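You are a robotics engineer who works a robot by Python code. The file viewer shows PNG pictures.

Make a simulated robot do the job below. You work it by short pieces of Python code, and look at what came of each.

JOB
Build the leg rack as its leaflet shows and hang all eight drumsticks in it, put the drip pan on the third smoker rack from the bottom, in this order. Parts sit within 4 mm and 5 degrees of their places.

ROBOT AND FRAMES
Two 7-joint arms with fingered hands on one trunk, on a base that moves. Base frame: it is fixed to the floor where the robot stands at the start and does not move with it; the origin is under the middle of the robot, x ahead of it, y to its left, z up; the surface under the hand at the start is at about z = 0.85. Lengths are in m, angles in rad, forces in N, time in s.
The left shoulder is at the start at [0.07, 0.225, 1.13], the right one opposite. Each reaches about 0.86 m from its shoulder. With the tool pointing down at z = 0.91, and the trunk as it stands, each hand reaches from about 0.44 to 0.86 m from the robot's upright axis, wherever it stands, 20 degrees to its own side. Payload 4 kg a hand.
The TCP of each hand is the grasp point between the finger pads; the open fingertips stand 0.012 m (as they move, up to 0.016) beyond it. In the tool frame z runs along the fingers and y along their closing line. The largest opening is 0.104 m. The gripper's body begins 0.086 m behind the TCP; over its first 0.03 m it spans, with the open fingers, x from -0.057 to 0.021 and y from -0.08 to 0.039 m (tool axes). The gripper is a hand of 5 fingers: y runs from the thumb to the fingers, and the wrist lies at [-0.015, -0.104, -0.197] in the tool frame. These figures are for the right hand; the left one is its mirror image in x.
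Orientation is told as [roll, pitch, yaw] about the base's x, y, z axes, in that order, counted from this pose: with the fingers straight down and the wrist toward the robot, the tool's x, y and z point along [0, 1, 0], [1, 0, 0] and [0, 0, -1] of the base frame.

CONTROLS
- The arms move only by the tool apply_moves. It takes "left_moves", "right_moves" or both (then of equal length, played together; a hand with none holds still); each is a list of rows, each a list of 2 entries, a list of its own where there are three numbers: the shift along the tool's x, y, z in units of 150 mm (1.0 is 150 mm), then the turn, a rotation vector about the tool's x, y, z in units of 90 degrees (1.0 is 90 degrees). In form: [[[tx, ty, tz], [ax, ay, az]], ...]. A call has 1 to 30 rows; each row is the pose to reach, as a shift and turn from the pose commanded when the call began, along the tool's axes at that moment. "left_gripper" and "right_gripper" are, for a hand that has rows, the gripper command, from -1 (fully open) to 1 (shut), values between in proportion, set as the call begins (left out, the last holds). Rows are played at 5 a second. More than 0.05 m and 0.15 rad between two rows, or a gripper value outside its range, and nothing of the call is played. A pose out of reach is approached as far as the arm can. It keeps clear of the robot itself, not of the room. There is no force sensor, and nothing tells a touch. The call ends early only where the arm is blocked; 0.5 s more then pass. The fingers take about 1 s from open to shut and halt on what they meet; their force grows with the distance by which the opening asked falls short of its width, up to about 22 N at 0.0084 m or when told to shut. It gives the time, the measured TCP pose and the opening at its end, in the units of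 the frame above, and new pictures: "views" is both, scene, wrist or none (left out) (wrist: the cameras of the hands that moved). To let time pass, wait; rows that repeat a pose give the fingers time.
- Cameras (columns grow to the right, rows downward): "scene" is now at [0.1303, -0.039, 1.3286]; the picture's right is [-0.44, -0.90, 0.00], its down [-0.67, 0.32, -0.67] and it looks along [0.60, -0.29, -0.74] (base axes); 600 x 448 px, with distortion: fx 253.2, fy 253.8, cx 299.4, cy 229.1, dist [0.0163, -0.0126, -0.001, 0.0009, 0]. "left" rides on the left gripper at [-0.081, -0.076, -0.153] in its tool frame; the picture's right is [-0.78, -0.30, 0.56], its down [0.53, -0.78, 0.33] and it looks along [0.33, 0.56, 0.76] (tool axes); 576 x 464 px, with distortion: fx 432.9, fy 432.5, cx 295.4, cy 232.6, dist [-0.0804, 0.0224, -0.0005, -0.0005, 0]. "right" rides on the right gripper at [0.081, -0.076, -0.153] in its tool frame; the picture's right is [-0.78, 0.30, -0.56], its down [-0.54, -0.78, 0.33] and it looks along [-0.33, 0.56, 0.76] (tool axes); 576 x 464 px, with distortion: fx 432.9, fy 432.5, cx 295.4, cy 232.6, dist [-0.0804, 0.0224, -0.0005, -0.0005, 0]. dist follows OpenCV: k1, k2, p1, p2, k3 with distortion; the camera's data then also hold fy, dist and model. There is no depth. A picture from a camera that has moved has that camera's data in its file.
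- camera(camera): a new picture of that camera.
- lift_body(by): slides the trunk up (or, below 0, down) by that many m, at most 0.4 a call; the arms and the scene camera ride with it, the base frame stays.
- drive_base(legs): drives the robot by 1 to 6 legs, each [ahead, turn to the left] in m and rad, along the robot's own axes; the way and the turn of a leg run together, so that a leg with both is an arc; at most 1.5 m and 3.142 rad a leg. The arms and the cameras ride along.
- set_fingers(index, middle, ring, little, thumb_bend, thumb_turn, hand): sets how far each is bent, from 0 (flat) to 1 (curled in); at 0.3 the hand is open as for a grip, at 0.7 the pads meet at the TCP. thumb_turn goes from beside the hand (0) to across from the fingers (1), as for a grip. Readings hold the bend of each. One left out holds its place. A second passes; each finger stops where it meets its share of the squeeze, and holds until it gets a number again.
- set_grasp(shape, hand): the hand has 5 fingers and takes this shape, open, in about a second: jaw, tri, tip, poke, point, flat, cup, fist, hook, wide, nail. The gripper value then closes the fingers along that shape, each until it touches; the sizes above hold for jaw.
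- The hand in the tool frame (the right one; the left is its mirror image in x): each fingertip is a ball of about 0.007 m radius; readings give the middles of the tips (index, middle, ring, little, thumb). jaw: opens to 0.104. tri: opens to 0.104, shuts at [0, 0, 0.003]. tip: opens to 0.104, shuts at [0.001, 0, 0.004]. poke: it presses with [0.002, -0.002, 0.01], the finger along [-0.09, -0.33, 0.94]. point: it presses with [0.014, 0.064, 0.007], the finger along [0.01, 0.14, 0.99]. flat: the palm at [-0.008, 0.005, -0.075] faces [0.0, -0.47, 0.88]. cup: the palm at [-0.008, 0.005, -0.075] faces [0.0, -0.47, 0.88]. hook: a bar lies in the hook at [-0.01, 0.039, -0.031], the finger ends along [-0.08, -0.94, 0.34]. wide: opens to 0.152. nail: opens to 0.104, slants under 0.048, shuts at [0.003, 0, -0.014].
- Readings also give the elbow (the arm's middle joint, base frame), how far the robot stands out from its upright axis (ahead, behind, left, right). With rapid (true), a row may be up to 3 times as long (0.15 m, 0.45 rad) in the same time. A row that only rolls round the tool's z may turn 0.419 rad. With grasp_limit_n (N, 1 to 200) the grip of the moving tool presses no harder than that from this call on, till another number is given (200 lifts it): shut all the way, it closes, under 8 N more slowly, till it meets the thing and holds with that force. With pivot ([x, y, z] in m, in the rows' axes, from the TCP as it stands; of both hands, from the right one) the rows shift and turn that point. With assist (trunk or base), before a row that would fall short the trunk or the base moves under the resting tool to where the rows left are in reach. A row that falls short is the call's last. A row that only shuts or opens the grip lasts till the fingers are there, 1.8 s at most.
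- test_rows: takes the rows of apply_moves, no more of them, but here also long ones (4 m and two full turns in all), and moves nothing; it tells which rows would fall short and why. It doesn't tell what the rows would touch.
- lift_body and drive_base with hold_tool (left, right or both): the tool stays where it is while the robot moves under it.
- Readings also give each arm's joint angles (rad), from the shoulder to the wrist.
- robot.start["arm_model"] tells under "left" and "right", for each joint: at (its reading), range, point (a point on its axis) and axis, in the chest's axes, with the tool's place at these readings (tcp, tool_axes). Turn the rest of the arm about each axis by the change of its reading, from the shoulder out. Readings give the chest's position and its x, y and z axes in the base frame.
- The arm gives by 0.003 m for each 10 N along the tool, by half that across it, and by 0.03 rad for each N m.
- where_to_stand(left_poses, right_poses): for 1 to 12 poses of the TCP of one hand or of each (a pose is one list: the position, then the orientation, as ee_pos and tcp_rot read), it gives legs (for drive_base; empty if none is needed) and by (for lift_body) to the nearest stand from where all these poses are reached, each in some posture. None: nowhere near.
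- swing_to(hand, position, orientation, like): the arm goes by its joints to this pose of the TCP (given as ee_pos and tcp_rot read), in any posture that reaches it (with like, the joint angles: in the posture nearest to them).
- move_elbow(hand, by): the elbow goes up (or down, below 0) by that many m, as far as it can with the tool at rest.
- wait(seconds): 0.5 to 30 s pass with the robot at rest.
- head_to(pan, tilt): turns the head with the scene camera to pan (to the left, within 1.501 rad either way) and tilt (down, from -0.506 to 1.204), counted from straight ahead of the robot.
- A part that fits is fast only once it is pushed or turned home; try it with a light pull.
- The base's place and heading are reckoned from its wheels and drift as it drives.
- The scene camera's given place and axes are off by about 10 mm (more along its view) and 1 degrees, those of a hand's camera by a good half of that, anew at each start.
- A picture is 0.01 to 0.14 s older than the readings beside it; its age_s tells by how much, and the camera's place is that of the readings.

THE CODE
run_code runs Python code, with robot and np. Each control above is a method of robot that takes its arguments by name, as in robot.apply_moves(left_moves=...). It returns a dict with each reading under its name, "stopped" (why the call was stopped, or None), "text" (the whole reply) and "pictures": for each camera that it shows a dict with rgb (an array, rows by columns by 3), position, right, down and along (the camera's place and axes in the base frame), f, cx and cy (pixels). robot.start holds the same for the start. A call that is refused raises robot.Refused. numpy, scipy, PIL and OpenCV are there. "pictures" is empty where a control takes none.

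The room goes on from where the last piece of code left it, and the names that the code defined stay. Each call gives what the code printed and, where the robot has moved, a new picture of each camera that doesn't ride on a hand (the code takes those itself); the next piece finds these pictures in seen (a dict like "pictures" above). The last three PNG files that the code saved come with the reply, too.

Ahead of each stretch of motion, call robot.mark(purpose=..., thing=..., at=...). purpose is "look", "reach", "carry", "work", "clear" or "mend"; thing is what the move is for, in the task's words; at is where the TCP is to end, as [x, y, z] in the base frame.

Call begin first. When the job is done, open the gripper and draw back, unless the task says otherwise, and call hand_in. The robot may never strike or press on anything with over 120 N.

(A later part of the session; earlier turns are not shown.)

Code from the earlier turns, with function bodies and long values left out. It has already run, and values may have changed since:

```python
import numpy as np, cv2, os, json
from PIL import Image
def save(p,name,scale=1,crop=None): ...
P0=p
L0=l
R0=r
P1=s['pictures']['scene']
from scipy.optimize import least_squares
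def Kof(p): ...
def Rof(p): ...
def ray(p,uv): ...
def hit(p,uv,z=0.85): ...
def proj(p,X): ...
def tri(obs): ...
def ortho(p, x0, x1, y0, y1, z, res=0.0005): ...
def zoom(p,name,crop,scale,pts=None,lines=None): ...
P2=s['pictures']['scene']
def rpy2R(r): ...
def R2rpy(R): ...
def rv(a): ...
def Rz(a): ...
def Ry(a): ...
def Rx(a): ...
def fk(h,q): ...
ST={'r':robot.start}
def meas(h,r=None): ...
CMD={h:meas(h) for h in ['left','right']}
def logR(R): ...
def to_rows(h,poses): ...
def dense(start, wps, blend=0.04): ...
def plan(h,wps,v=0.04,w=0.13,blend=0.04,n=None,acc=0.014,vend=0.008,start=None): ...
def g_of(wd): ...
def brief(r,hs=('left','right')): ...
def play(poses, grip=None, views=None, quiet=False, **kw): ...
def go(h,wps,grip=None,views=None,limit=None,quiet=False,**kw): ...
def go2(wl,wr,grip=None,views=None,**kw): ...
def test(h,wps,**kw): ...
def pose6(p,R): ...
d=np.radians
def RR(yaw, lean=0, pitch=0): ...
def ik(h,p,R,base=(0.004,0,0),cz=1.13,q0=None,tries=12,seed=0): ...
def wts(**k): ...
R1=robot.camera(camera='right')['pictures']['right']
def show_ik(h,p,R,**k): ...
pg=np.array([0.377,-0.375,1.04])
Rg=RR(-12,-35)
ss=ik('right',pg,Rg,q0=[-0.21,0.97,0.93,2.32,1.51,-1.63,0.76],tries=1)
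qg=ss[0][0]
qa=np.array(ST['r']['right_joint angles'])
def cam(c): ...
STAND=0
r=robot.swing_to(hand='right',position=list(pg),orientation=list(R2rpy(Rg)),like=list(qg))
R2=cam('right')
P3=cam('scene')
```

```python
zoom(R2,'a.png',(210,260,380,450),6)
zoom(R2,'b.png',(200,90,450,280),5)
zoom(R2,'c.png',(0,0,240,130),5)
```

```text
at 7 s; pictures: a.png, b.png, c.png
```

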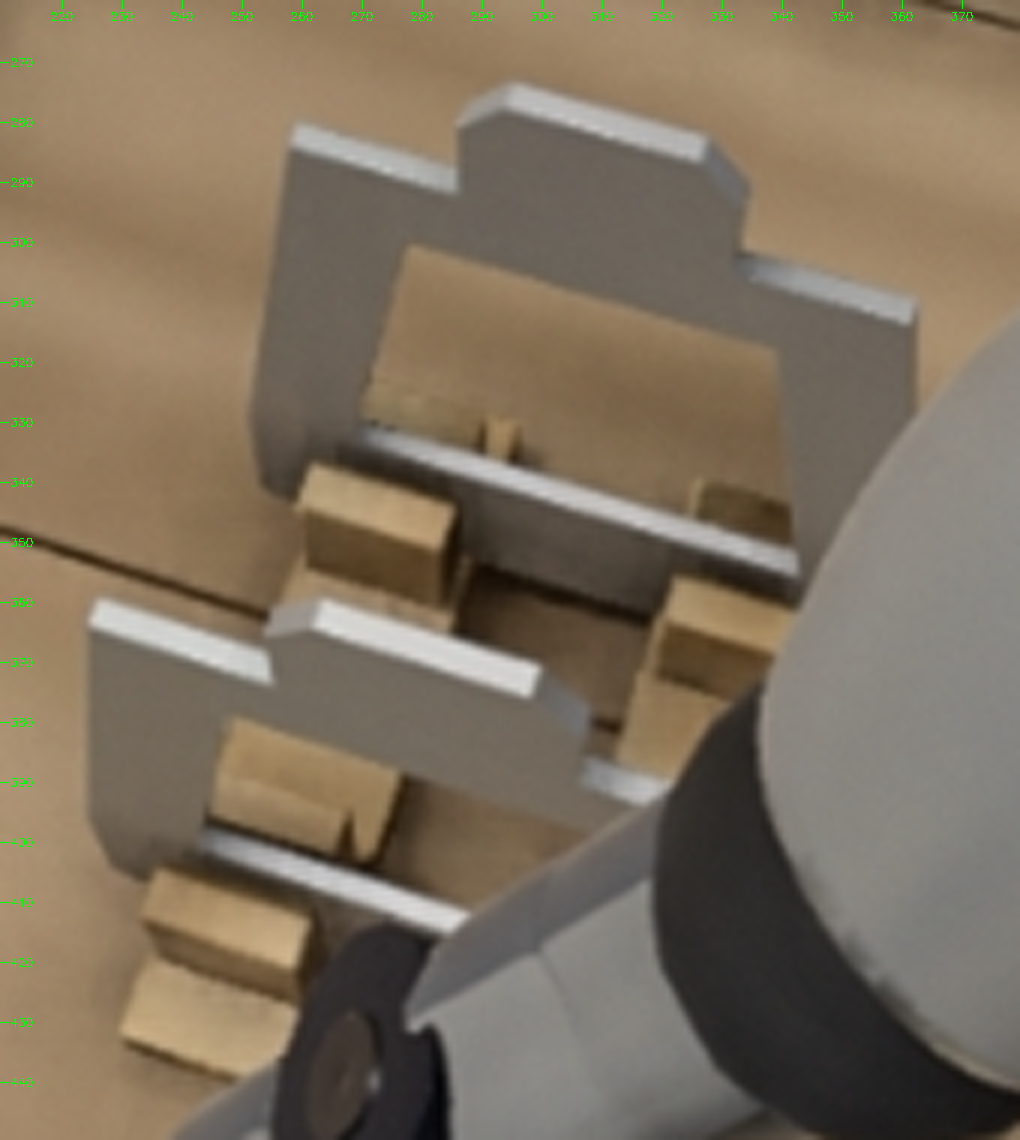

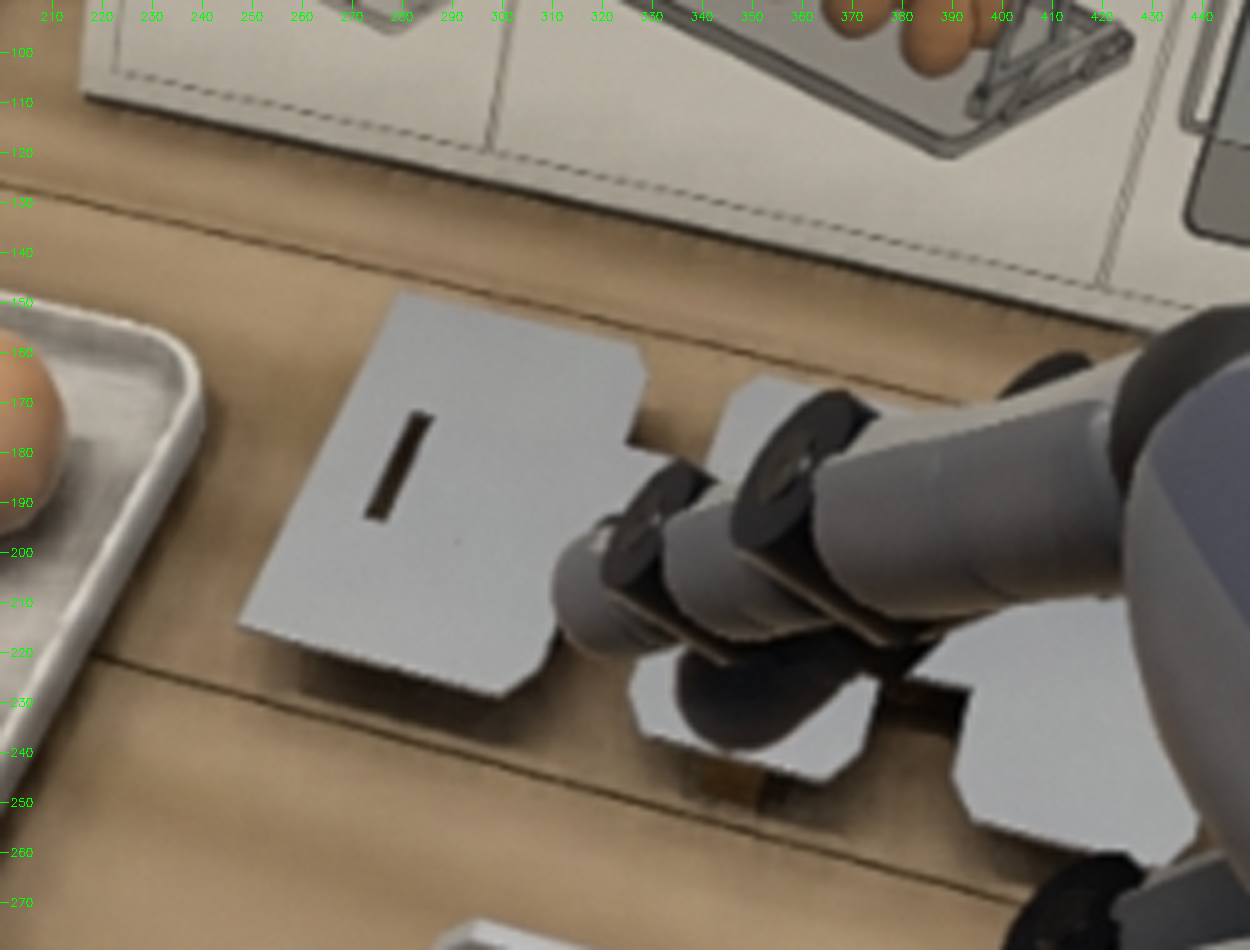

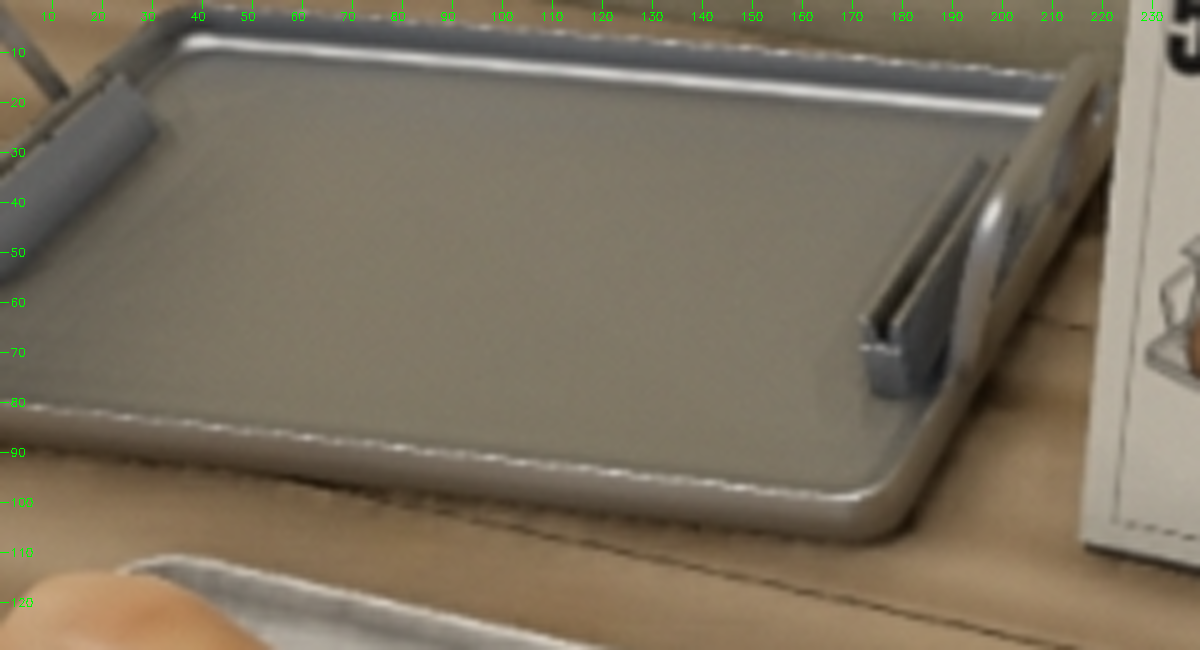

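```python
def Z(x0,y0,sc): return lambda X,Y:(x0+(X+0.5)/sc-0.5,y0+(Y+0.5)/sc-0.5)
CAL={'scene':np.zeros(6),'left':np.zeros(6),'right':np.zeros(6)}
def corr(p,c=None):
    c=CAL[p['name']] if c is None else c
    R=Rof(p); q=dict(p); q['position']=np.array(p['position'])+R@c[:3]; R2_=R@rv(c[3:])
    q['right'],q['down'],q['along']=R2_[:,0],R2_[:,1],R2_[:,2]; return q
OBS={}
def add(p,z,**k):
    for n,uv in k.items(): OBS.setdefault(n,[]).append((p,np.array(z(*uv))))
add(R0,Z(0,340,6),U_ls=(660,244.5),U_rs=(1218,685.5),U_tl=(931,405),U_tr=(1108.5,545))
add(R2,Z(210,260,6),U_ls=(293.5,135),U_rs=(913.5,311),U_tl=(511.5,93.5),U_tr=(705.5,149.5),N_ls=(93,612.5),N_tl=(317.5,613.5),N_tr=(537.5,682))
add(P2,Z(365,110,8),U_ls=(534,323),U_rs=(818,322),U_tl=(673,256),U_tr=(765,255),N_ls=(594,495),N_tl=(750,424),N_tr=(848,423),fl=(63,91),nl=(104,303),sf=(127,160),sn=(143,224),fi1=(253,152))
add(R0,Z(110,150,4),fl=(352,47),nl=(67,305),sf=(317,177),sn=(230,260),n1=(258,484),fi1=(461,294),t2l=(356,572),t2r=(480,679),t3l=(565,757),f2l=(594,284))
add(R2,Z(200,90,5),fl=(399,291),nl=(238,624),sf=(424,413),sn=(376,519),n1=(500,698),fi1=(625,444),t2l=(641,733),t2r=(825,781),t3l=(970,820),f2l=(760,376))
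add(P0,Z(300,155,9),fl=(83,250),nl=(173,450),sf=(162,305),sn=(187,365),U_ls=(573,421),U_rs=(830,375),N_ls=(675,577))
add(R2,Z(0,0,5),Sr_n=(880,347)); add(P2,Z(175,55,8),Sr_n=(1027,358),Sl_n=(204,412)); add(L0,Z(280,80,7),Sl_n=(541,707))
# leaflet plane
A,_=tri([(R0,(153.3,63.7)),(R2,Z(200,90,5)(82,90))]); B,_=tri([(R0,(232,132)),(R2,Z(200,90,5)(490,149))]); C,_=tri([(R0,(319,44)),(R2,(317,5))])
print(A,B,C)
def rect(p,O,ex,ey,w,h,res):
    a,b=np.meshgrid(np.arange(0,w,res),np.arange(h,0,-res)); P=O+a[...,None]*ex+b[...,None]*ey
    uv=proj(p,P.reshape(-1,3)).astype(np.float32).reshape(a.shape+(2,))
    return cv2.remap(p['rgb'],uv[...,0],uv[...,1],cv2.INTER_CUBIC),uv
ex=np.array([-np.sin(d(11.5)),-np.cos(d(11.5)),0]); ey=(C-A)-ex*((C-A)@ex); ey/=np.linalg.norm(ey); print(ey)
RE=[rect(p,A-0.01*ex,ex,ey,0.44,0.32,0.001) for p in [R2,R0,P3,P0]]
Image.fromarray(np.vstack([np.hstack([RE[0][0],RE[1][0]]),np.hstack([RE[2][0],RE[3][0]])])).save('a.png')
```

```text
[ 0.7548 -0.238   0.8443] [ 0.7387 -0.3491  0.847 ] [ 0.8009 -0.3647  0.9672]
[ 0.4874 -0.0992  0.8675]
at 7 s; pictures: a.png
```

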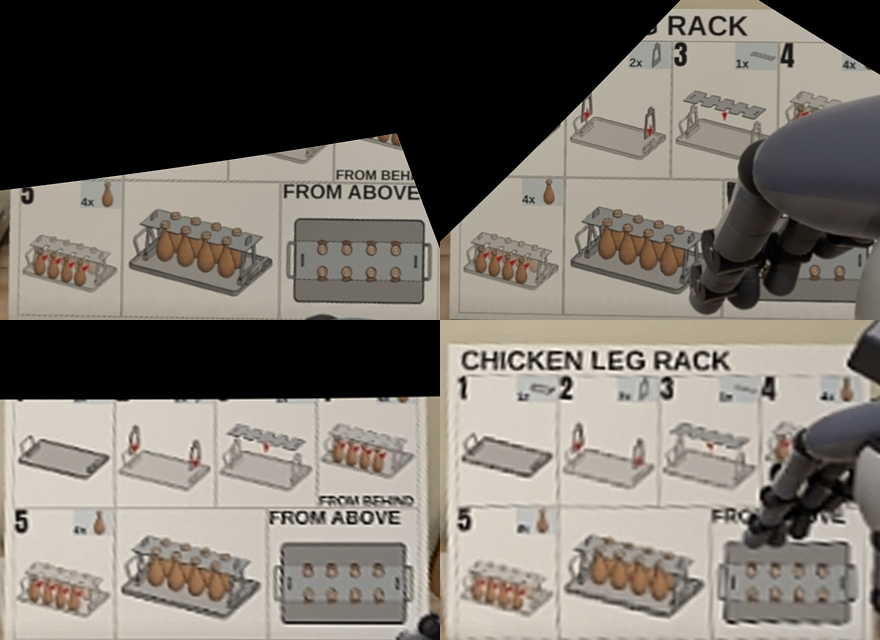

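```python
def gray(im,s=1.2): return cv2.GaussianBlur(cv2.cvtColor(im,cv2.COLOR_RGB2GRAY).astype(np.float32),(0,0),s)
def ncc(ga,gb,x,y,h=13,sr=24):
    if min(x,y)<h or x+h>=ga.shape[1] or y+h>=ga.shape[0]: return None
    t=ga[y-h:y+h+1,x-h:x+h+1]; x0=max(0,x-h-sr);y0=max(0,y-h-sr)
    w=gb[y0:y+h+sr+1,x0:x+h+sr+1]; m=cv2.matchTemplate(w,t,cv2.TM_CCOEFF_NORMED)
    _,mx,_,(i,j)=cv2.minMaxLoc(m)
    if mx<0.9 or not(0<i<m.shape[1]-1 and 0<j<m.shape[0]-1): return None
    dx=0.5*(m[j,i-1]-m[j,i+1])/(m[j,i-1]-2*m[j,i]+m[j,i+1]); dy=0.5*(m[j-1,i]-m[j+1,i])/(m[j-1,i]-2*m[j,i]+m[j+1,i])
    return x0+i+h+dx,y0+j+h+dy
def samp(uv,x,y): return np.array([cv2.getRectSubPix(np.ascontiguousarray(uv[...,k]),(1,1),(float(x),float(y)))[0,0] for k in range(2)],float)
views=[R2,R0,P3,P0]
LP=[(97,202),(22,200),(22,280),(100,285),(125,255),(150,222),(255,265),(215,290),(240,230),(133,118),(195,138),(20,130),(100,140),(235,108),(300,125),(262,128),(280,198),(345,198),(395,198),(282,225),(403,225),(280,297),(400,300)]
gs=[gray(RE[0][0],1.8),gray(RE[1][0],1.8),gray(RE[2][0],0.8),gray(RE[3][0],0.8)]
for i,(x,y) in enumerate(LP):
    o=[(P3,samp(RE[2][1],x,y))]
    for k in [0,1,3]:
        m=ncc(gs[2],gs[k],x,y)
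        if m: o.append((views[k],samp(RE[k][1],*m)))
    if len(o)>=3: OBS['lf%d'%i]=o
print([(k,len(v)) for k,v in OBS.items() if k.startswith('lf')])
def projfast(p,X):
    c=(X-p['position'])@np.stack([p['right'],p['down'],p['along']],1); x=c[...,0]/c[...,2];y=c[...,1]/c[...,2]; r2=x*x+y*y
    k1,k2,p1,p2,k3=p['dist']; f=1+k1*r2+k2*r2*r2
    return np.stack([p['f']*(x*f+2*p1*x*y+p2*(r2+2*x*x))+p['cx'],p['fy']*(y*f+p1*(r2+2*y*y)+2*p2*x*y)+p['cy']],-1)
SHIFT={0:np.zeros(3)}
def corr(p,c=None,sh=None,e=None):
    c=CAL[p['name']] if c is None else c
    if '_R' not in p: p['_R']=Rof(p)
    R=p['_R']; q=dict(p); pos=np.array(p['position'])+R@c[:3]; R2_=R@rv(c[3:])
    if e is not None: pos=pos+R@e[:3]; R2_=R2_@rv(e[3:])
    if sh is not None: pos=Rz(sh[2])@pos+[sh[0],sh[1],0]; R2_=Rz(sh[2])@R2_
    q['position']=pos; q['right'],q['down'],q['along']=R2_[:,0],R2_[:,1],R2_[:,2]; del q['_R']; return q
PTS={}
def BA(ref=0,verbose=True,extra=None):
    names=[k for k,v in OBS.items() if len(v)>=2]; cams=['scene','left','right']
    pics={id(p):p for k in names for p,_ in OBS[k]}; ids=list(pics)
    stands=sorted({p['stand'] for p in pics.values()}-{ref})
    X0=np.array([tri([(corr(p),uv) for p,uv in OBS[k]])[0] for k in names])
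    by={i:([],[]) for i in ids}
    for j,k in enumerate(names):
        for p,uv in OBS[k]: by[id(p)][0].append(j); by[id(p)][1].append(uv)
    by={i:(np.array(a),np.array(b)) for i,(a,b) in by.items()}
    n1=18+3*len(stands); n2=n1+6*len(ids)
    def unpack(x): return {c:x[6*i:6*i+6] for i,c in enumerate(cams)},{s_:x[18+3*i:21+3*i] for i,s_ in enumerate(stands)},x[n1:n2].reshape(-1,6),x[n2:].reshape(-1,3)
    def res(x,parts=False):
        C,Sh,E,X=unpack(x); out=[]
        for n,i in enumerate(ids):
            p=pics[i]; q=corr(p,C[p['name']],Sh.get(p['stand']),E[n]); out.append(((projfast(q,X[by[i][0]])-by[i][1])/0.45).ravel())
        if parts: return out
        for c in cams:
            sp,sr=(np.array([.006,.006,.010]),d(0.7)) if c=='scene' else (np.array([.0035,.0035,.006]),d(0.45))
            out.append(C[c][:3]/sp); out.append(C[c][3:]/sr)
        for s_ in stands: out.append(Sh[s_]/np.array([0.015,0.015,0.015]))
        out.append((E/np.array([.0003]*3+[.001]*3)).ravel())
        if extra: out.append(np.array(extra(dict(zip(names,X)),C)))
        return np.concatenate(out)
    x0=np.r_[np.concatenate([CAL[c] for c in cams]),np.zeros(n2-18),X0.ravel()]
    sol=least_squares(res,x0,loss='soft_l1',f_scale=2.0,x_scale=0.003,max_nfev=30)
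    C,Sh,E,X=unpack(sol.x); CAL.update({c:C[c].copy() for c in cams}); PTS.update(dict(zip(names,X))); SHIFT.update(Sh); SHIFT[ref]=np.zeros(3)
    cov=np.linalg.inv(sol.J.T@sol.J); sd=np.sqrt(np.diag(cov)); Cs,_,_,Xs=unpack(sd)
    if verbose:
        for c in cams: print(c,np.round(C[c][:3]*1000,1),np.round(np.degrees(C[c][3:]),2),'sd',np.round(Cs[c][:3]*1000,1),np.round(np.degrees(Cs[c][3:]),2))
        print('shift',Sh)
        for i,o in zip(ids,res(sol.x,True)):
            o=o.reshape(-1,2)*0.45; bad=[(names[j],np.round(e,1)) for j,e in zip(by[i][0],o) if np.linalg.norm(e)>1.3]
            print(pics[i]['name'],len(o),'rms',np.round(np.sqrt((o**2).mean()),2),bad)
    return {k:(X[j],Xs[j]) for j,k in enumerate(names)}
out=BA()
for k,(X,sd) in out.items():
    if not k.startswith('lf'): print(k,X,np.round(sd*1000,1))
```

```text
[('lf0', 4), ('lf2', 4), ('lf3', 4), ('lf4', 4), ('lf5', 4), ('lf6', 3), ('lf7', 4), ('lf8', 4), ('lf9', 3), ('lf10', 3), ('lf12', 3), ('lf13', 3), ('lf14', 4), ('lf15', 4), ('lf19', 3), ('lf21', 3)]
Traceback (most recent call last):
  File "code16", line 69, in <module>
    out=BA()
  File "code16", line 61, in BA
    cov=np.linalg.inv(sol.J.T@sol.J); sd=np.sqrt(np.diag(cov)); Cs,_,_,Xs=unpack(sd)
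                      ^^^^^
AttributeError: J
at 7 s; pictures: none, as the robot has not moved
```

```python
def BA(ref=0,verbose=True,extra=None):
    names=[k for k,v in OBS.items() if len(v)>=2]; cams=['scene','left','right']
    pics={id(p):p for k in names for p,_ in OBS[k]}; ids=list(pics)
    stands=sorted({p['stand'] for p in pics.values()}-{ref})
    X0=np.array([tri([(corr(p),uv) for p,uv in OBS[k]])[0] for k in names])
    by={i:([],[]) for i in ids}
    for j,k in enumerate(names):
        for p,uv in OBS[k]: by[id(p)][0].append(j); by[id(p)][1].append(uv)
    by={i:(np.array(a),np.array(b)) for i,(a,b) in by.items()}
    n1=18+3*len(stands); n2=n1+6*len(ids)
    def unpack(x): return {c:x[6*i:6*i+6] for i,c in enumerate(cams)},{s_:x[18+3*i:21+3*i] for i,s_ in enumerate(stands)},x[n1:n2].reshape(-1,6),x[n2:].reshape(-1,3)
    def res(x,parts=False):
        C,Sh,E,X=unpack(x); out=[]
        for n,i in enumerate(ids):
            p=pics[i]; q=corr(p,C[p['name']],Sh.get(p['stand']),E[n]); out.append(((projfast(q,X[by[i][0]])-by[i][1])/0.45).ravel())
        if parts: return out
        for c in cams:
            sp,sr=(np.array([.006,.006,.010]),d(0.7)) if c=='scene' else (np.array([.0035,.0035,.006]),d(0.45))
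            out.append(C[c][:3]/sp); out.append(C[c][3:]/sr)
        for s_ in stands: out.append(Sh[s_]/np.array([0.015,0.015,0.015]))
        out.append((E/np.array([.0003]*3+[.001]*3)).ravel())
        if extra: out.append(np.array(extra(dict(zip(names,X)),C)))
        return np.concatenate(out)
    x0=np.r_[np.concatenate([CAL[c] for c in cams]),np.zeros(n2-18),X0.ravel()]
    sol=least_squares(res,x0,loss='soft_l1',f_scale=2.0,x_scale=0.003,max_nfev=30)
    C,Sh,E,X=unpack(sol.x); CAL.update({c:C[c].copy() for c in cams}); PTS.update(dict(zip(names,X))); SHIFT.update(Sh); SHIFT[ref]=np.zeros(3)
    cov=np.linalg.inv(sol.jac.T@sol.jac); sd=np.sqrt(np.diag(cov)); Cs,_,_,Xs=unpack(sd)
    if verbose:
        for c in cams: print(c,np.round(C[c][:3]*1000,1),np.round(np.degrees(C[c][3:]),2),'sd',np.round(Cs[c][:3]*1000,1),np.round(np.degrees(Cs[c][3:]),2))
        print('shift',Sh)
        for i,o in zip(ids,res(sol.x,True)):
            o=o.reshape(-1,2)*0.45; bad=[(names[j],np.round(e,1)) for j,e in zip(by[i][0],o) if np.linalg.norm(e)>1.3]
            print(pics[i]['name'],len(o),'rms',np.round(np.sqrt((o**2).mean()),2),bad)
    return {k:(X[j],Xs[j]) for j,k in enumerate(names)}
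out=BA()
for k,(X,sd) in out.items():
    if not k.startswith('lf'): print(k,X,np.round(sd*1000,1))
def tips(h,r=None):
    r=r or ST['r']; p,R=meas(h,r); return p+np.array(r[h+'_fingertips'])@R.T
zoom(corr(R2),'a.png',(220,150,460,464),4,pts=tips('right'))
zoom(corr(P3),'b.png',(440,70,580,190),8,pts=tips('right'))
```

```text
scene [ 1.7  8.7 -8.3] [ 0.86 -0.14  0.71] sd [3.2 2.8 2.8] [0.2  0.24 0.23]
left [-1.1  0.8  0.7] [-0.13 -0.17 -0.  ] sd [3.2 3.3 5.9] [0.42 0.39 0.45]
right [-9.8 -1.9  1.4] [-0.02  0.22 -0.56] sd [2.7 2.2 2.8] [0.17 0.27 0.24]
shift {}
right 27 rms 2.57 [('lf8', array([ 7.1, 11.5])), ('lf15', array([-13.1,  -0.3]))]
right 30 rms 1.31 [('lf14', array([ 0.2, -1.9])), ('lf15', array([ 1. , -9.8]))]
scene 14 rms 0.23 []
scene 23 rms 0.78 [('lf8', array([-2. ,  0.2])), ('lf9', array([-1.6, -3.5])), ('lf12', array([-1. , -1.5])), ('lf15', array([0.4, 1.8]))]
left 1 rms 0.02 []
scene 16 rms 1.38 [('lf8', array([-2.7,  0. ])), ('lf9', array([ 0.2, -6.2])), ('lf12', array([ 0. , -3.2])), ('lf15', array([0.8, 1.6]))]
U_ls [ 0.4308 -0.3382  0.968 ] [3.9 2.  2.1]
U_rs [ 0.4167 -0.4044  0.9675] [3.8 2.3 2.1]
U_tl [ 0.4261 -0.3614  0.9882] [3.9 2.1 2. ]
U_tr [ 0.4218 -0.381   0.9884] [3.9 2.2 2. ]
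N_ls [ 0.3765 -0.3264  0.9687] [3.7 2.1 2.3]
N_tl [ 0.3716 -0.3496  0.9896] [3.7 2.2 2.1]
N_tr [ 0.3672 -0.3693  0.9905] [3.6 2.2 2.1]
fl [ 0.6514 -0.3253  0.8761] [5.9 1.9 3.4]
nl [ 0.5561 -0.3042  0.8739] [5.  1.8 3.2]
sf [ 0.6161 -0.3345  0.8747] [5.5 1.9 3.3]
sn [ 0.5856 -0.3278  0.8746] [5.2 1.9 3.2]
fi1 [ 0.6125 -0.3776  0.8734] [5.5 2.2 3.4]
n1 [ 0.5442 -0.3572  0.8733] [4.9 2.1 3.3]
t2l [ 0.538  -0.3847  0.8743] [4.8 2.2 3.2]
t2r [ 0.5309 -0.4203  0.8741] [4.7 2.4 3.3]
t3l [ 0.5263 -0.4478  0.8714] [4.7 2.6 3.2]
f2l [ 0.6347 -0.4059  0.8756] [5.8 2.4 3.6]
Sr_n [ 0.7961 -0.167   0.8701] [8.  1.8 4. ]
Sl_n [0.8323 0.1273 0.8685] [14.1  3.8 10.5]
at 7 s; pictures: a.png, b.png
```

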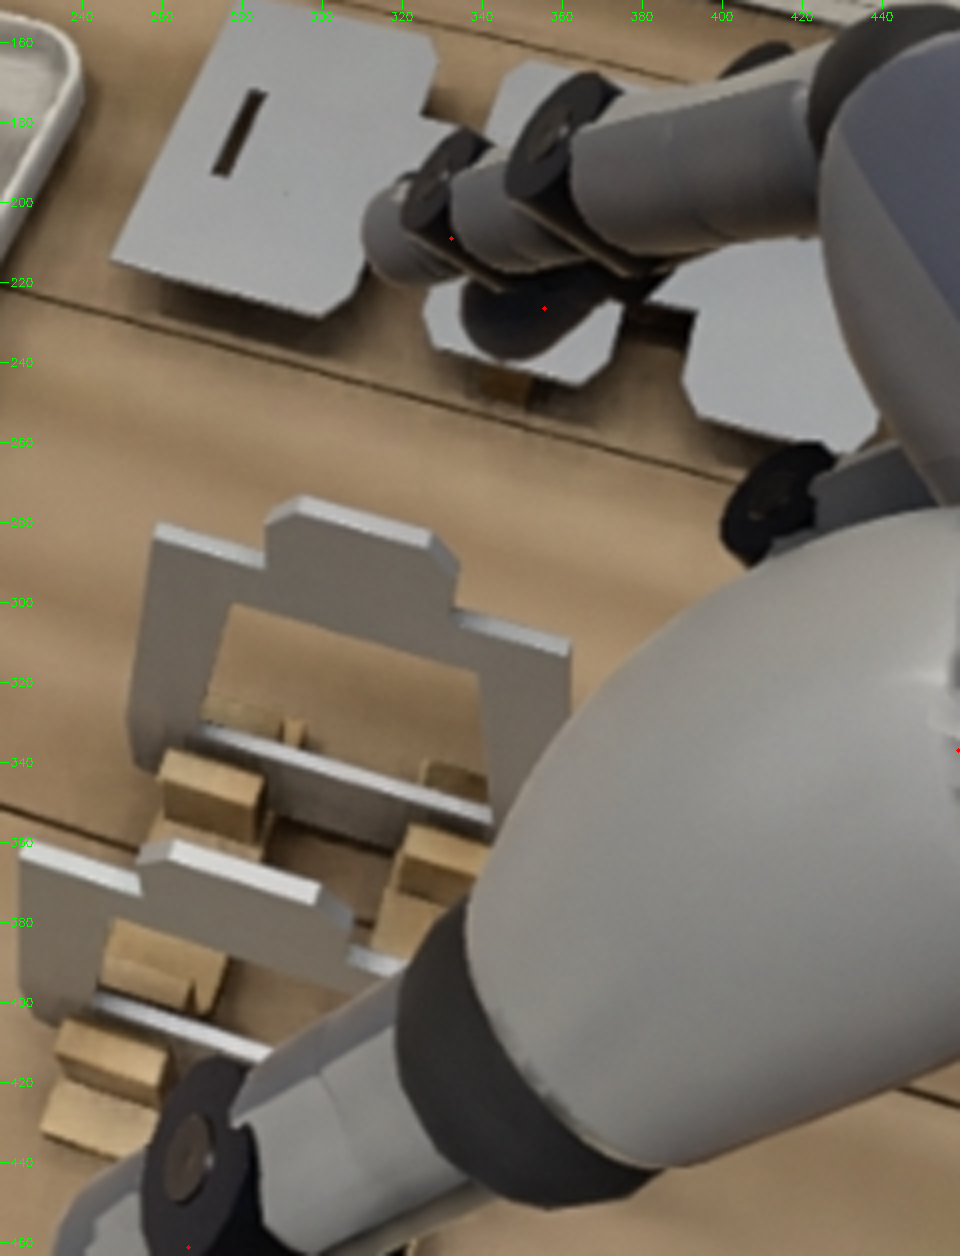

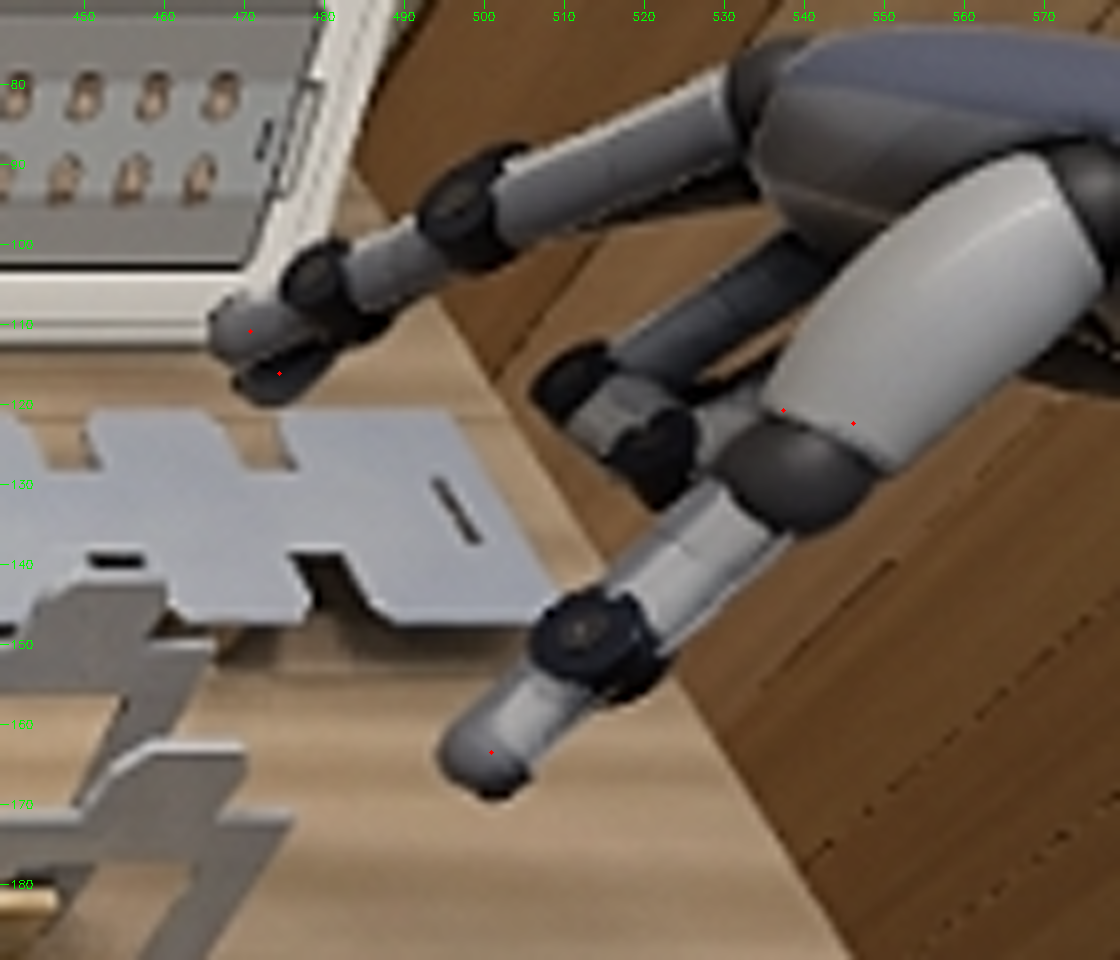

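```python
for k in ['lf8','lf15','lf9','lf12','lf14']: OBS.pop(k,None)
tp=tips('right')
KN=[(R2,tp[0],Z(220,150,4)(412,236),2.0),(R2,tp[1],Z(220,150,4)(510,310),2.0),
    (P3,tp[0],Z(440,70,8)(240,331),0.8),(P3,tp[1],Z(440,70,8)(268,375),0.8),(P3,tp[4],Z(440,70,8)(480,755),0.8)]
def extra(X,C):
    o=[]
    for p,P,uv,sd in KN: o+=list((projfast(corr(p,C[p['name']]),P)-uv)/sd)
    for k in ['nl','sf','sn','fi1','n1','t2l','t2r','t3l','f2l']: o.append((X[k][2]-X['fl'][2])/0.0007)
    o.append((X['U_ls'][2]-X['N_ls'][2])/0.0005);o.append((X['U_ls'][2]-X['U_rs'][2])/0.0005);o.append((X['Sl_n'][2]-X['Sr_n'][2])/0.0005)
    return o
out=BA(extra=extra)
for k,(X,sd) in out.items():
    if not k.startswith('lf'): print(k,X,np.round(sd*1000,1))
print(np.round(extra(PTS,CAL),1))
zoom(P3,'a.png',(95,0,175,80),10)
zoom(L0,'b.png',(180,140,370,464),3)
```

```text
scene [ 0.5 10.  -9.6] [0.91 0.09 0.62] sd [2.6 2.1 2.1] [0.19 0.21 0.19]
left [-0.7  1.1  0.7] [-0.16 -0.11  0.01] sd [3.  3.  5.9] [0.35 0.36 0.45]
right [-3.7 -2.2  1.9] [-0.06 -0.16 -0.42] sd [1.2 0.8 1.4] [0.14 0.26 0.19]
shift {}
right 22 rms 0.14 []
right 27 rms 0.16 []
scene 14 rms 0.2 []
scene 18 rms 0.13 []
left 1 rms 0.02 []
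scene 11 rms 0.06 []
U_ls [ 0.4327 -0.3422  0.9659] [1.1 0.8 1.2]
U_rs [ 0.4182 -0.409   0.966 ] [1.1 0.9 1.2]
U_tl [ 0.4279 -0.3658  0.9865] [1.1 0.8 1.2]
U_tr [ 0.4234 -0.3856  0.987 ] [1.1 0.8 1.2]
N_ls [ 0.3784 -0.3303  0.9659] [1.1 0.8 1.3]
N_tl [ 0.3735 -0.354   0.9872] [1.1 0.8 1.4]
N_tr [ 0.3689 -0.3738  0.9883] [1.  0.8 1.4]
fl [ 0.6569 -0.3285  0.8717] [2.5 1.3 2. ]
nl [ 0.559  -0.307   0.8715] [1.9 1.1 2.1]
sf [ 0.6199 -0.3377  0.8718] [2.3 1.2 2.1]
sn [ 0.5891 -0.3309  0.8717] [2.1 1.2 2.1]
fi1 [ 0.6153 -0.3811  0.8715] [2.2 1.4 2.1]
n1 [ 0.5465 -0.3605  0.8715] [1.8 1.2 2.1]
t2l [ 0.5406 -0.3884  0.8716] [1.8 1.2 2.1]
t2r [ 0.5333 -0.4243  0.8717] [1.7 1.4 2.1]
t3l [ 0.5274 -0.4512  0.8713] [1.7 1.5 2.1]
f2l [ 0.6391 -0.41    0.8717] [2.4 1.5 2.1]
Sr_n [ 0.8007 -0.1687  0.8682] [4.8 1.6 3.3]
Sl_n [0.8313 0.1269 0.8682] [5.4 2.9 3.3]
[ 0.2  0.4 -0.2 -0.2  0.2  0.6  0.3  0.2 -0.1 -0.2 -0.2  0.2  0.1 -0.2 -0.3 -0.   0.  -0.5  0.1  0.  -0.1 -0. ]
at 7 s; pictures: a.png, b.png
```

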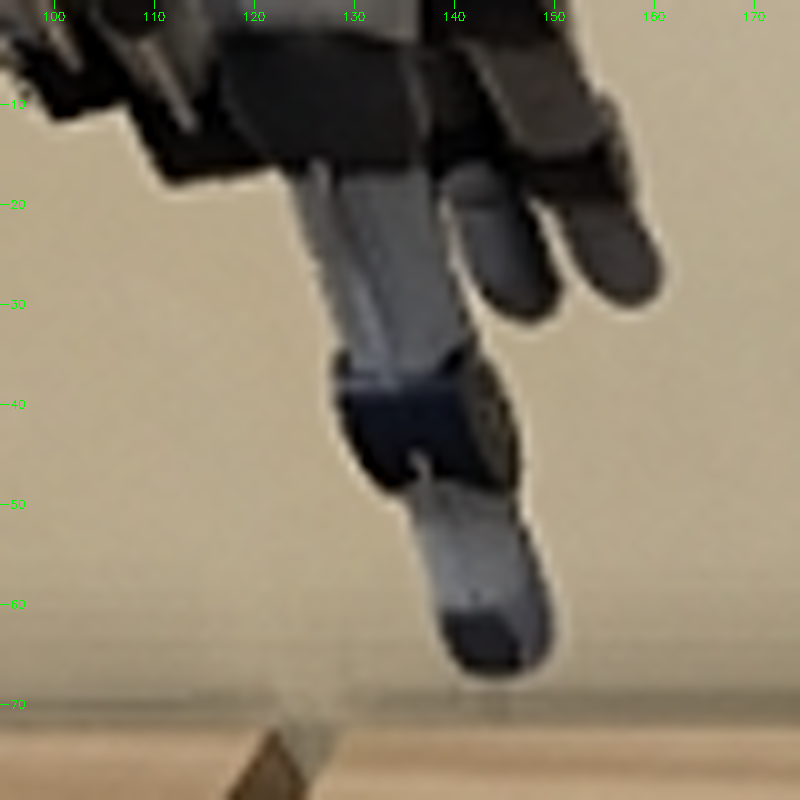

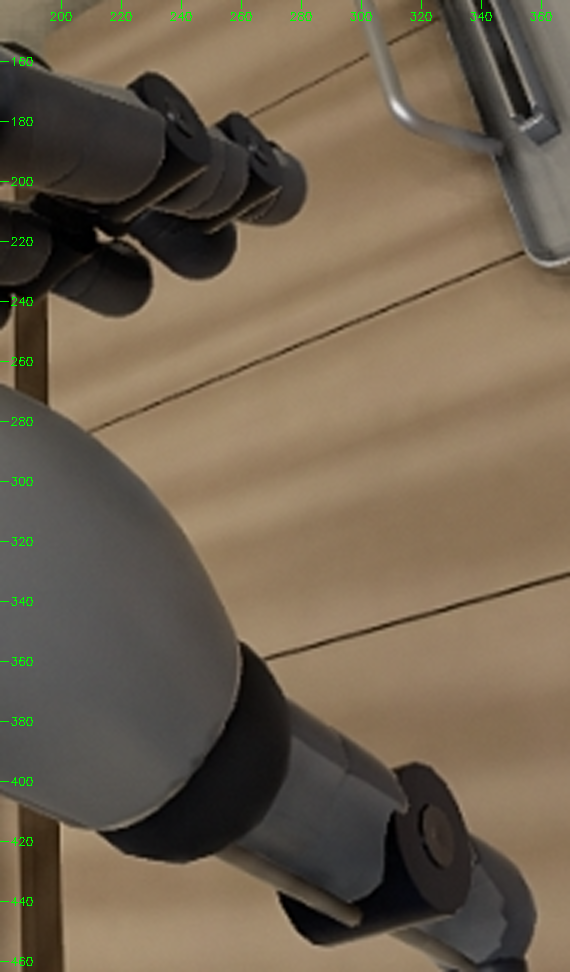

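```python
pl,Rl=meas('left',robot.start)
for t,uv in [((-0.006,0.0585,0.003),(269,188)),((0.0112,0.059,0.004),(199,239)),((0.0277,0.0598,0),(116,278))]: KN.append((L0,pl+Rl@t,Z(180,140,3)(*uv),1.8))
tp=tips('left')
for i,uv in [(4,(496,622)),(0,(627,271)),(1,(526,287))]: KN.append((P3,tp[i],Z(95,0,10)(*uv),0.8))
out=BA(extra=extra)
for k in ['U_ls','U_rs','U_tl','U_tr','N_ls','N_tl','N_tr','Sl_n','Sr_n']: print(k,PTS[k])
def rectg(p,O,ex,ey,xr,yr,res,step=0.01):
    im,_=rect(p,O+ex*xr[0]+ey*yr[0],ex,ey,xr[1]-xr[0],yr[1]-yr[0],res); im=np.ascontiguousarray(im)
    for x in np.arange(np.ceil(xr[0]/step)*step,xr[1],step):
        c=int(round((x-xr[0])/res)); cv2.putText(im,'%d'%round(x*1000),(c-10,12),0,0.35,(0,255,0),1)
        for y in np.arange(np.ceil(yr[0]/step)*step,yr[1],step):
            r_=int(round((yr[1]-y)/res)); cv2.circle(im,(c,r_),1,(0,255,0),-1)
    for y in np.arange(np.ceil(yr[0]/step)*step,yr[1],step): cv2.putText(im,'%d'%round(y*1000),(0,int(round((yr[1]-y)/res))+4),0,0.35,(0,255,0),1)
    return im
eu=PTS['U_rs']-PTS['U_ls']; eu[2]=0; eu/=np.linalg.norm(eu); nu=np.array([-eu[1],eu[0],0]); print(np.degrees(np.arctan2(nu[1],nu[0])))
Uc=(PTS['U_ls']+PTS['U_rs'])/2; Nc=PTS['N_ls']+eu*0.0342; print(Uc,Nc,(PTS['N_tl']+PTS['N_tr'])/2)
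ez=np.array([0,0,1.])
Image.fromarray(np.hstack([rectg(corr(P3),Nc-0.002*nu,eu,ez,(-0.06,0.06),(-0.135,0.03),0.00025),rectg(corr(R2),Uc-0.002*nu,eu,ez,(-0.06,0.06),(-0.135,0.03),0.00025)])).save('a.png')
```

```text
scene [  0.3  10.  -10.6] [0.93 0.03 0.68] sd [2.2 1.5 1. ] [0.17 0.18 0.12]
left [1.7 0.1 2.1] [-0.2  -0.37 -0.04] sd [1.7 1.4 4.6] [0.33 0.33 0.43]
right [-3.5 -2.1  1.4] [-0.01 -0.2  -0.37] sd [1.1 0.8 1.3] [0.13 0.23 0.16]
shift {}
right 22 rms 0.15 []
right 27 rms 0.16 []
scene 14 rms 0.21 []
scene 18 rms 0.14 []
left 1 rms 0.07 []
scene 11 rms 0.06 []
U_ls [ 0.4326 -0.342   0.9661]
U_rs [ 0.4181 -0.4088  0.9661]
U_tl [ 0.4278 -0.3657  0.9867]
U_tr [ 0.4233 -0.3854  0.9871]
N_ls [ 0.3783 -0.3301  0.966 ]
N_tl [ 0.3733 -0.3538  0.9874]
N_tr [ 0.3687 -0.3737  0.9884]
Sl_n [0.8313 0.1268 0.8693]
Sr_n [ 0.8004 -0.1684  0.8693]
-12.259841979843914
[ 0.4254 -0.3754  0.9661] [ 0.371  -0.3635  0.966 ] [ 0.371  -0.3637  0.9879]
at 7 s; pictures: a.png
```

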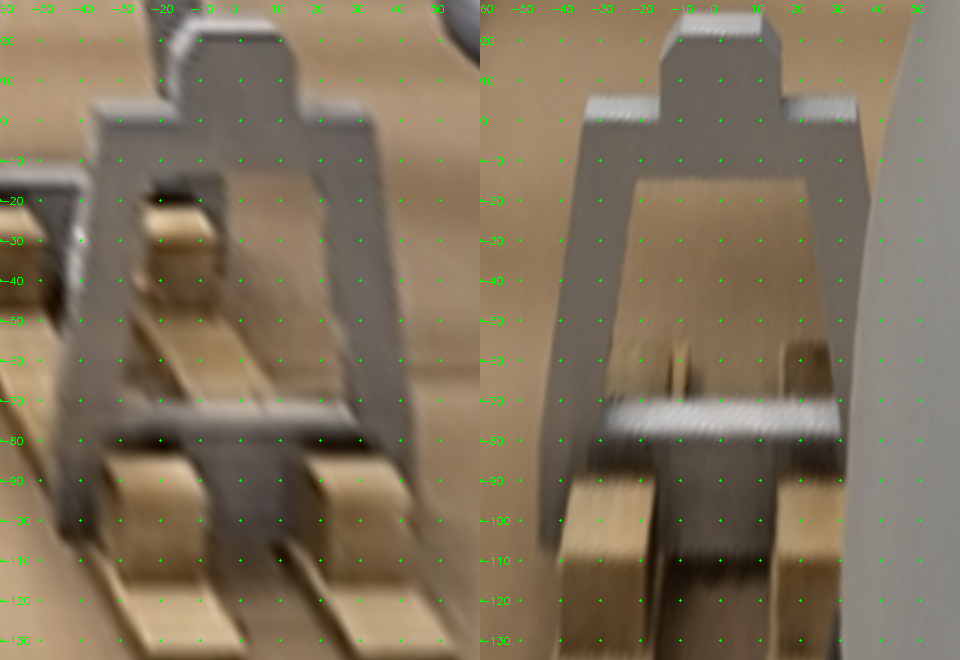

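```python
Rg=RR(-12.3,-35); pgr=Nc+[0,0,0.002]-0.0032*Rg[:,2]
r=go('right',[(pgr+[0,0,0.04],Rg),(pgr,Rg)],grip=g_of(0.034),v=0.014,blend=0.03)
R3=cam('right'); zoom(corr(R3),'a.png',(120,150,520,464),3,pts=tips('right')); print(r['right_fingertips'])
```

```text
t 9.0 stopped None chest [0.0006, -0.0008, 1.1279] base [0.0041, 0.0006, -0.002]
  right [ 0.3699 -0.3657  0.9696] err mm [-0.7 -0.4 -1.1] deg [ 0.2 -0.2  0.3] w 0.0327 q [-0.649, 0.941, 1.014, 2.307, 1.539, -1.234, 0.639] elbow [-0.0293, -0.5012, 0.9794]
[[0.0082, 0.022, 0.0043], [-0.009, 0.0214, 0.0031], [-0.0251, -0.0065, -0.0551], [-0.0361, -0.009, -0.063], [0.0003, -0.0219, 0.0017]]
at 9 s; pictures: scene, a.png
```

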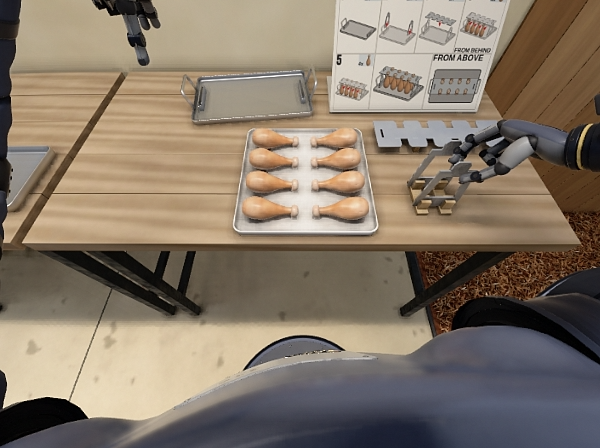

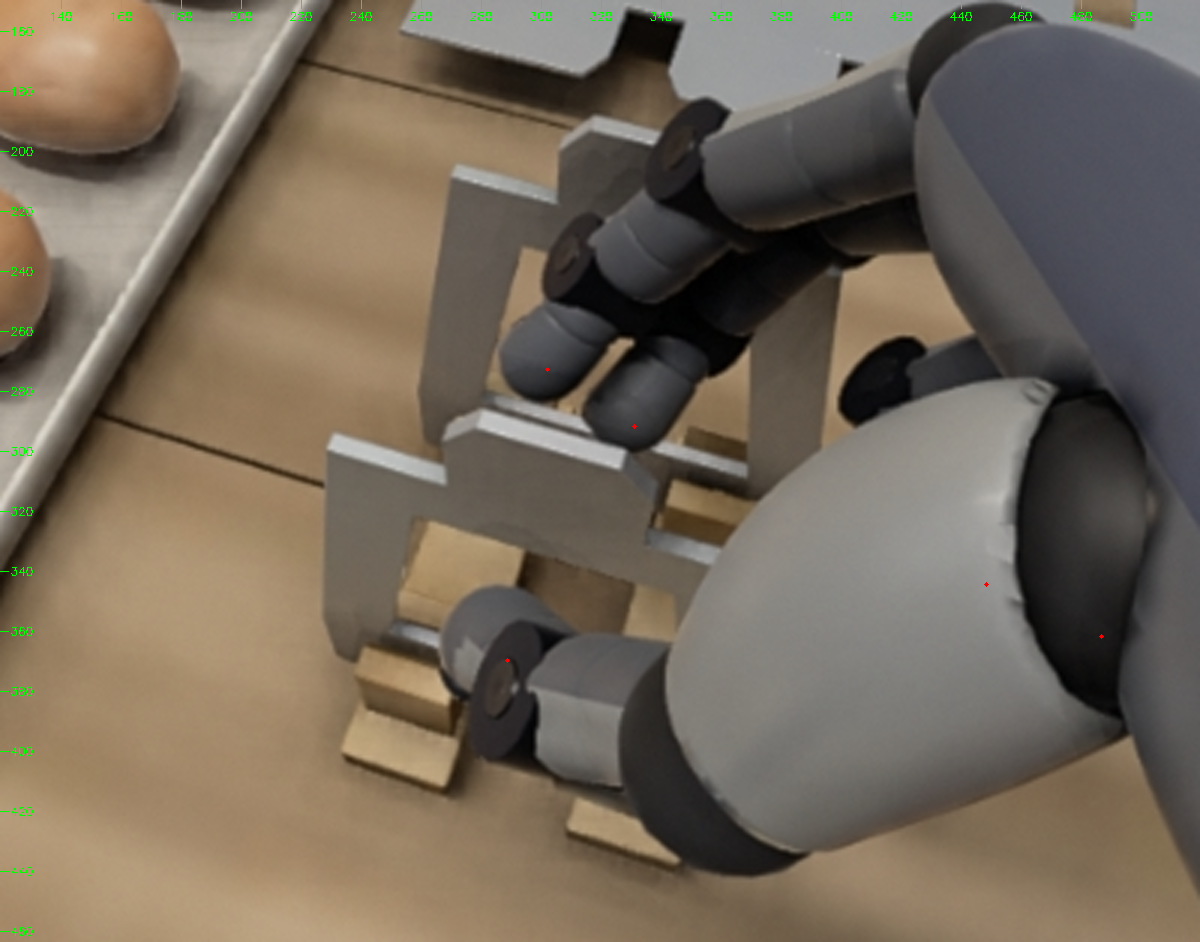

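```python
UO=np.array([(-45,-109),(-45,-89),(-34.2,0),(-15,0),(-15,15),(-10,21),(10,21),(15,15),(15,0),(34.2,0),(45,-89),(45,-109),(-45,-109)])/1000.
UW=np.array([(-21.5,-14),(21.5,-14),(30,-78),(-30,-78),(-21.5,-14)])/1000.
def Ulines(c,R,th=0.0015):
    # R columns: along the width, normal, up
    L=[]
    for sgn in (-1,1):
        for o in (UO,UW): L.append(c+o[:,:1]*R[:,0]+o[:,1:]*R[:,2]+sgn*th*R[:,1])
    return L
RU0=np.stack([eu,nu,ez],1)
zoom(corr(R3),'b.png',(200,170,420,420),4,lines=Ulines(Nc,RU0)+Ulines(Uc,RU0))
r=play({'right':[CMD['right']]},{'right':1.0})
R4=cam('right'); zoom(corr(R4),'a.png',(200,170,420,420),4,pts=tips('right'),lines=Ulines(Nc,RU0)[:2]); print(r['right_fingertips'],r['right_bend'])
```

```text
t 11.3 stopped None chest [0.0007, -0.001, 1.1279] base [0.0041, 0.0006, -0.002]
  right [ 0.3702 -0.3661  0.9692] err mm [-0.4 -0.8 -1.5] deg [ 0.2 -0.2  0.2] w 0.0002 q [-0.648, 0.939, 1.012, 2.307, 1.538, -1.232, 0.637] elbow [-0.0307, -0.5019, 0.9777]
[[0.0102, 0.0021, 0.0031], [-0.007, 0.0028, 0.0034], [-0.0243, -0.0065, -0.0613], [-0.0363, -0.0069, -0.0665], [-0.0001, -0.0094, 0.001]] [0.71, 0.71, 0.99, 1.0, 0.68, 1.0]
at 11 s; pictures: scene, b.png, a.png
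```

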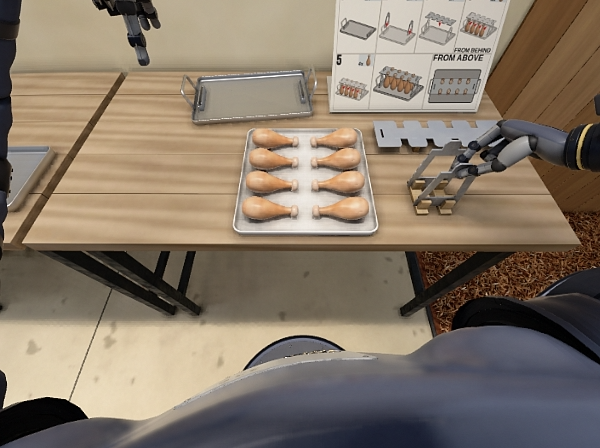

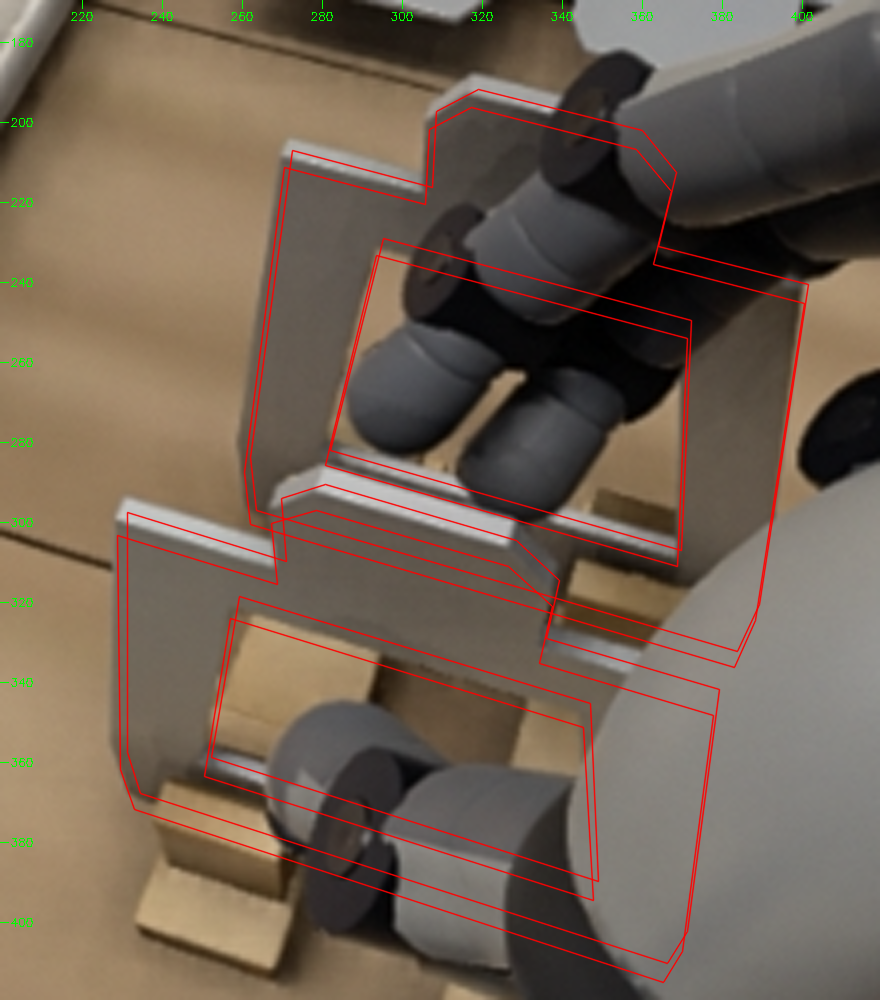

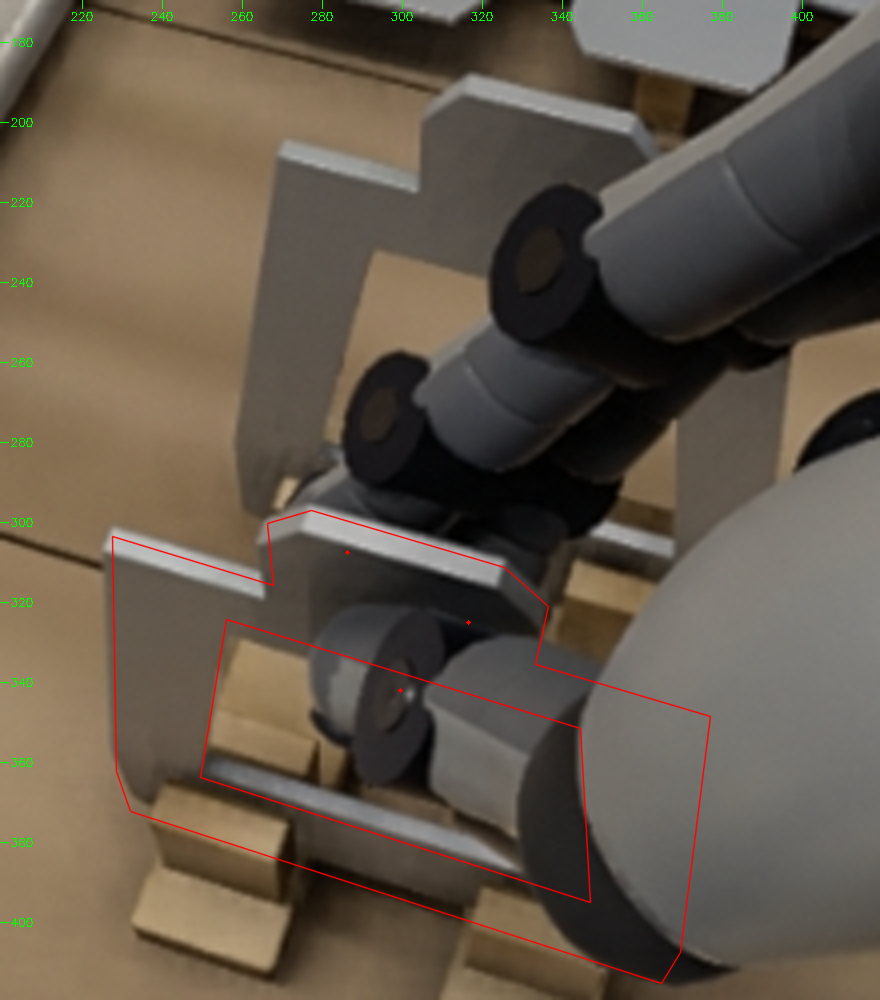

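```python
robot.mark(purpose='carry',thing='near upright',at=[0.37,-0.365,1.02])
p,R=CMD['right']
r=go('right',[(p+[0.001,0,0.05],R)],v=0.015)
R5=cam('right'); P5=cam('scene'); print(r['right_fingertips'])
zoom(corr(R5),'a.png',(200,230,420,464),4,lines=Ulines(Nc+[0,0,0.05],RU0)[:2])
zoom(corr(P5),'b.png',(390,100,520,225),7,lines=Ulines(Nc+[0,0,0.05],RU0)[:2])
```

```text
t 12.5 stopped None chest [0.0006, -0.0008, 1.128] base [0.0041, 0.0006, -0.002]
  right [ 0.3712 -0.3646  1.0213] err mm [-0.4  0.7  0.6] deg [0.1 0.1 0.1] w 0.0002 q [-0.592, 1.044, 1.112, 2.295, 1.625, -1.33, 0.738] elbow [-0.0088, -0.5194, 0.9998]
[[0.0115, 0.0016, 0.003], [-0.0112, 0.0036, 0.0041], [-0.0259, -0.0049, -0.066], [-0.0366, -0.0061, -0.0707], [-0.0008, -0.0088, 0.0023]]
at 13 s; pictures: scene, a.png, b.png
```

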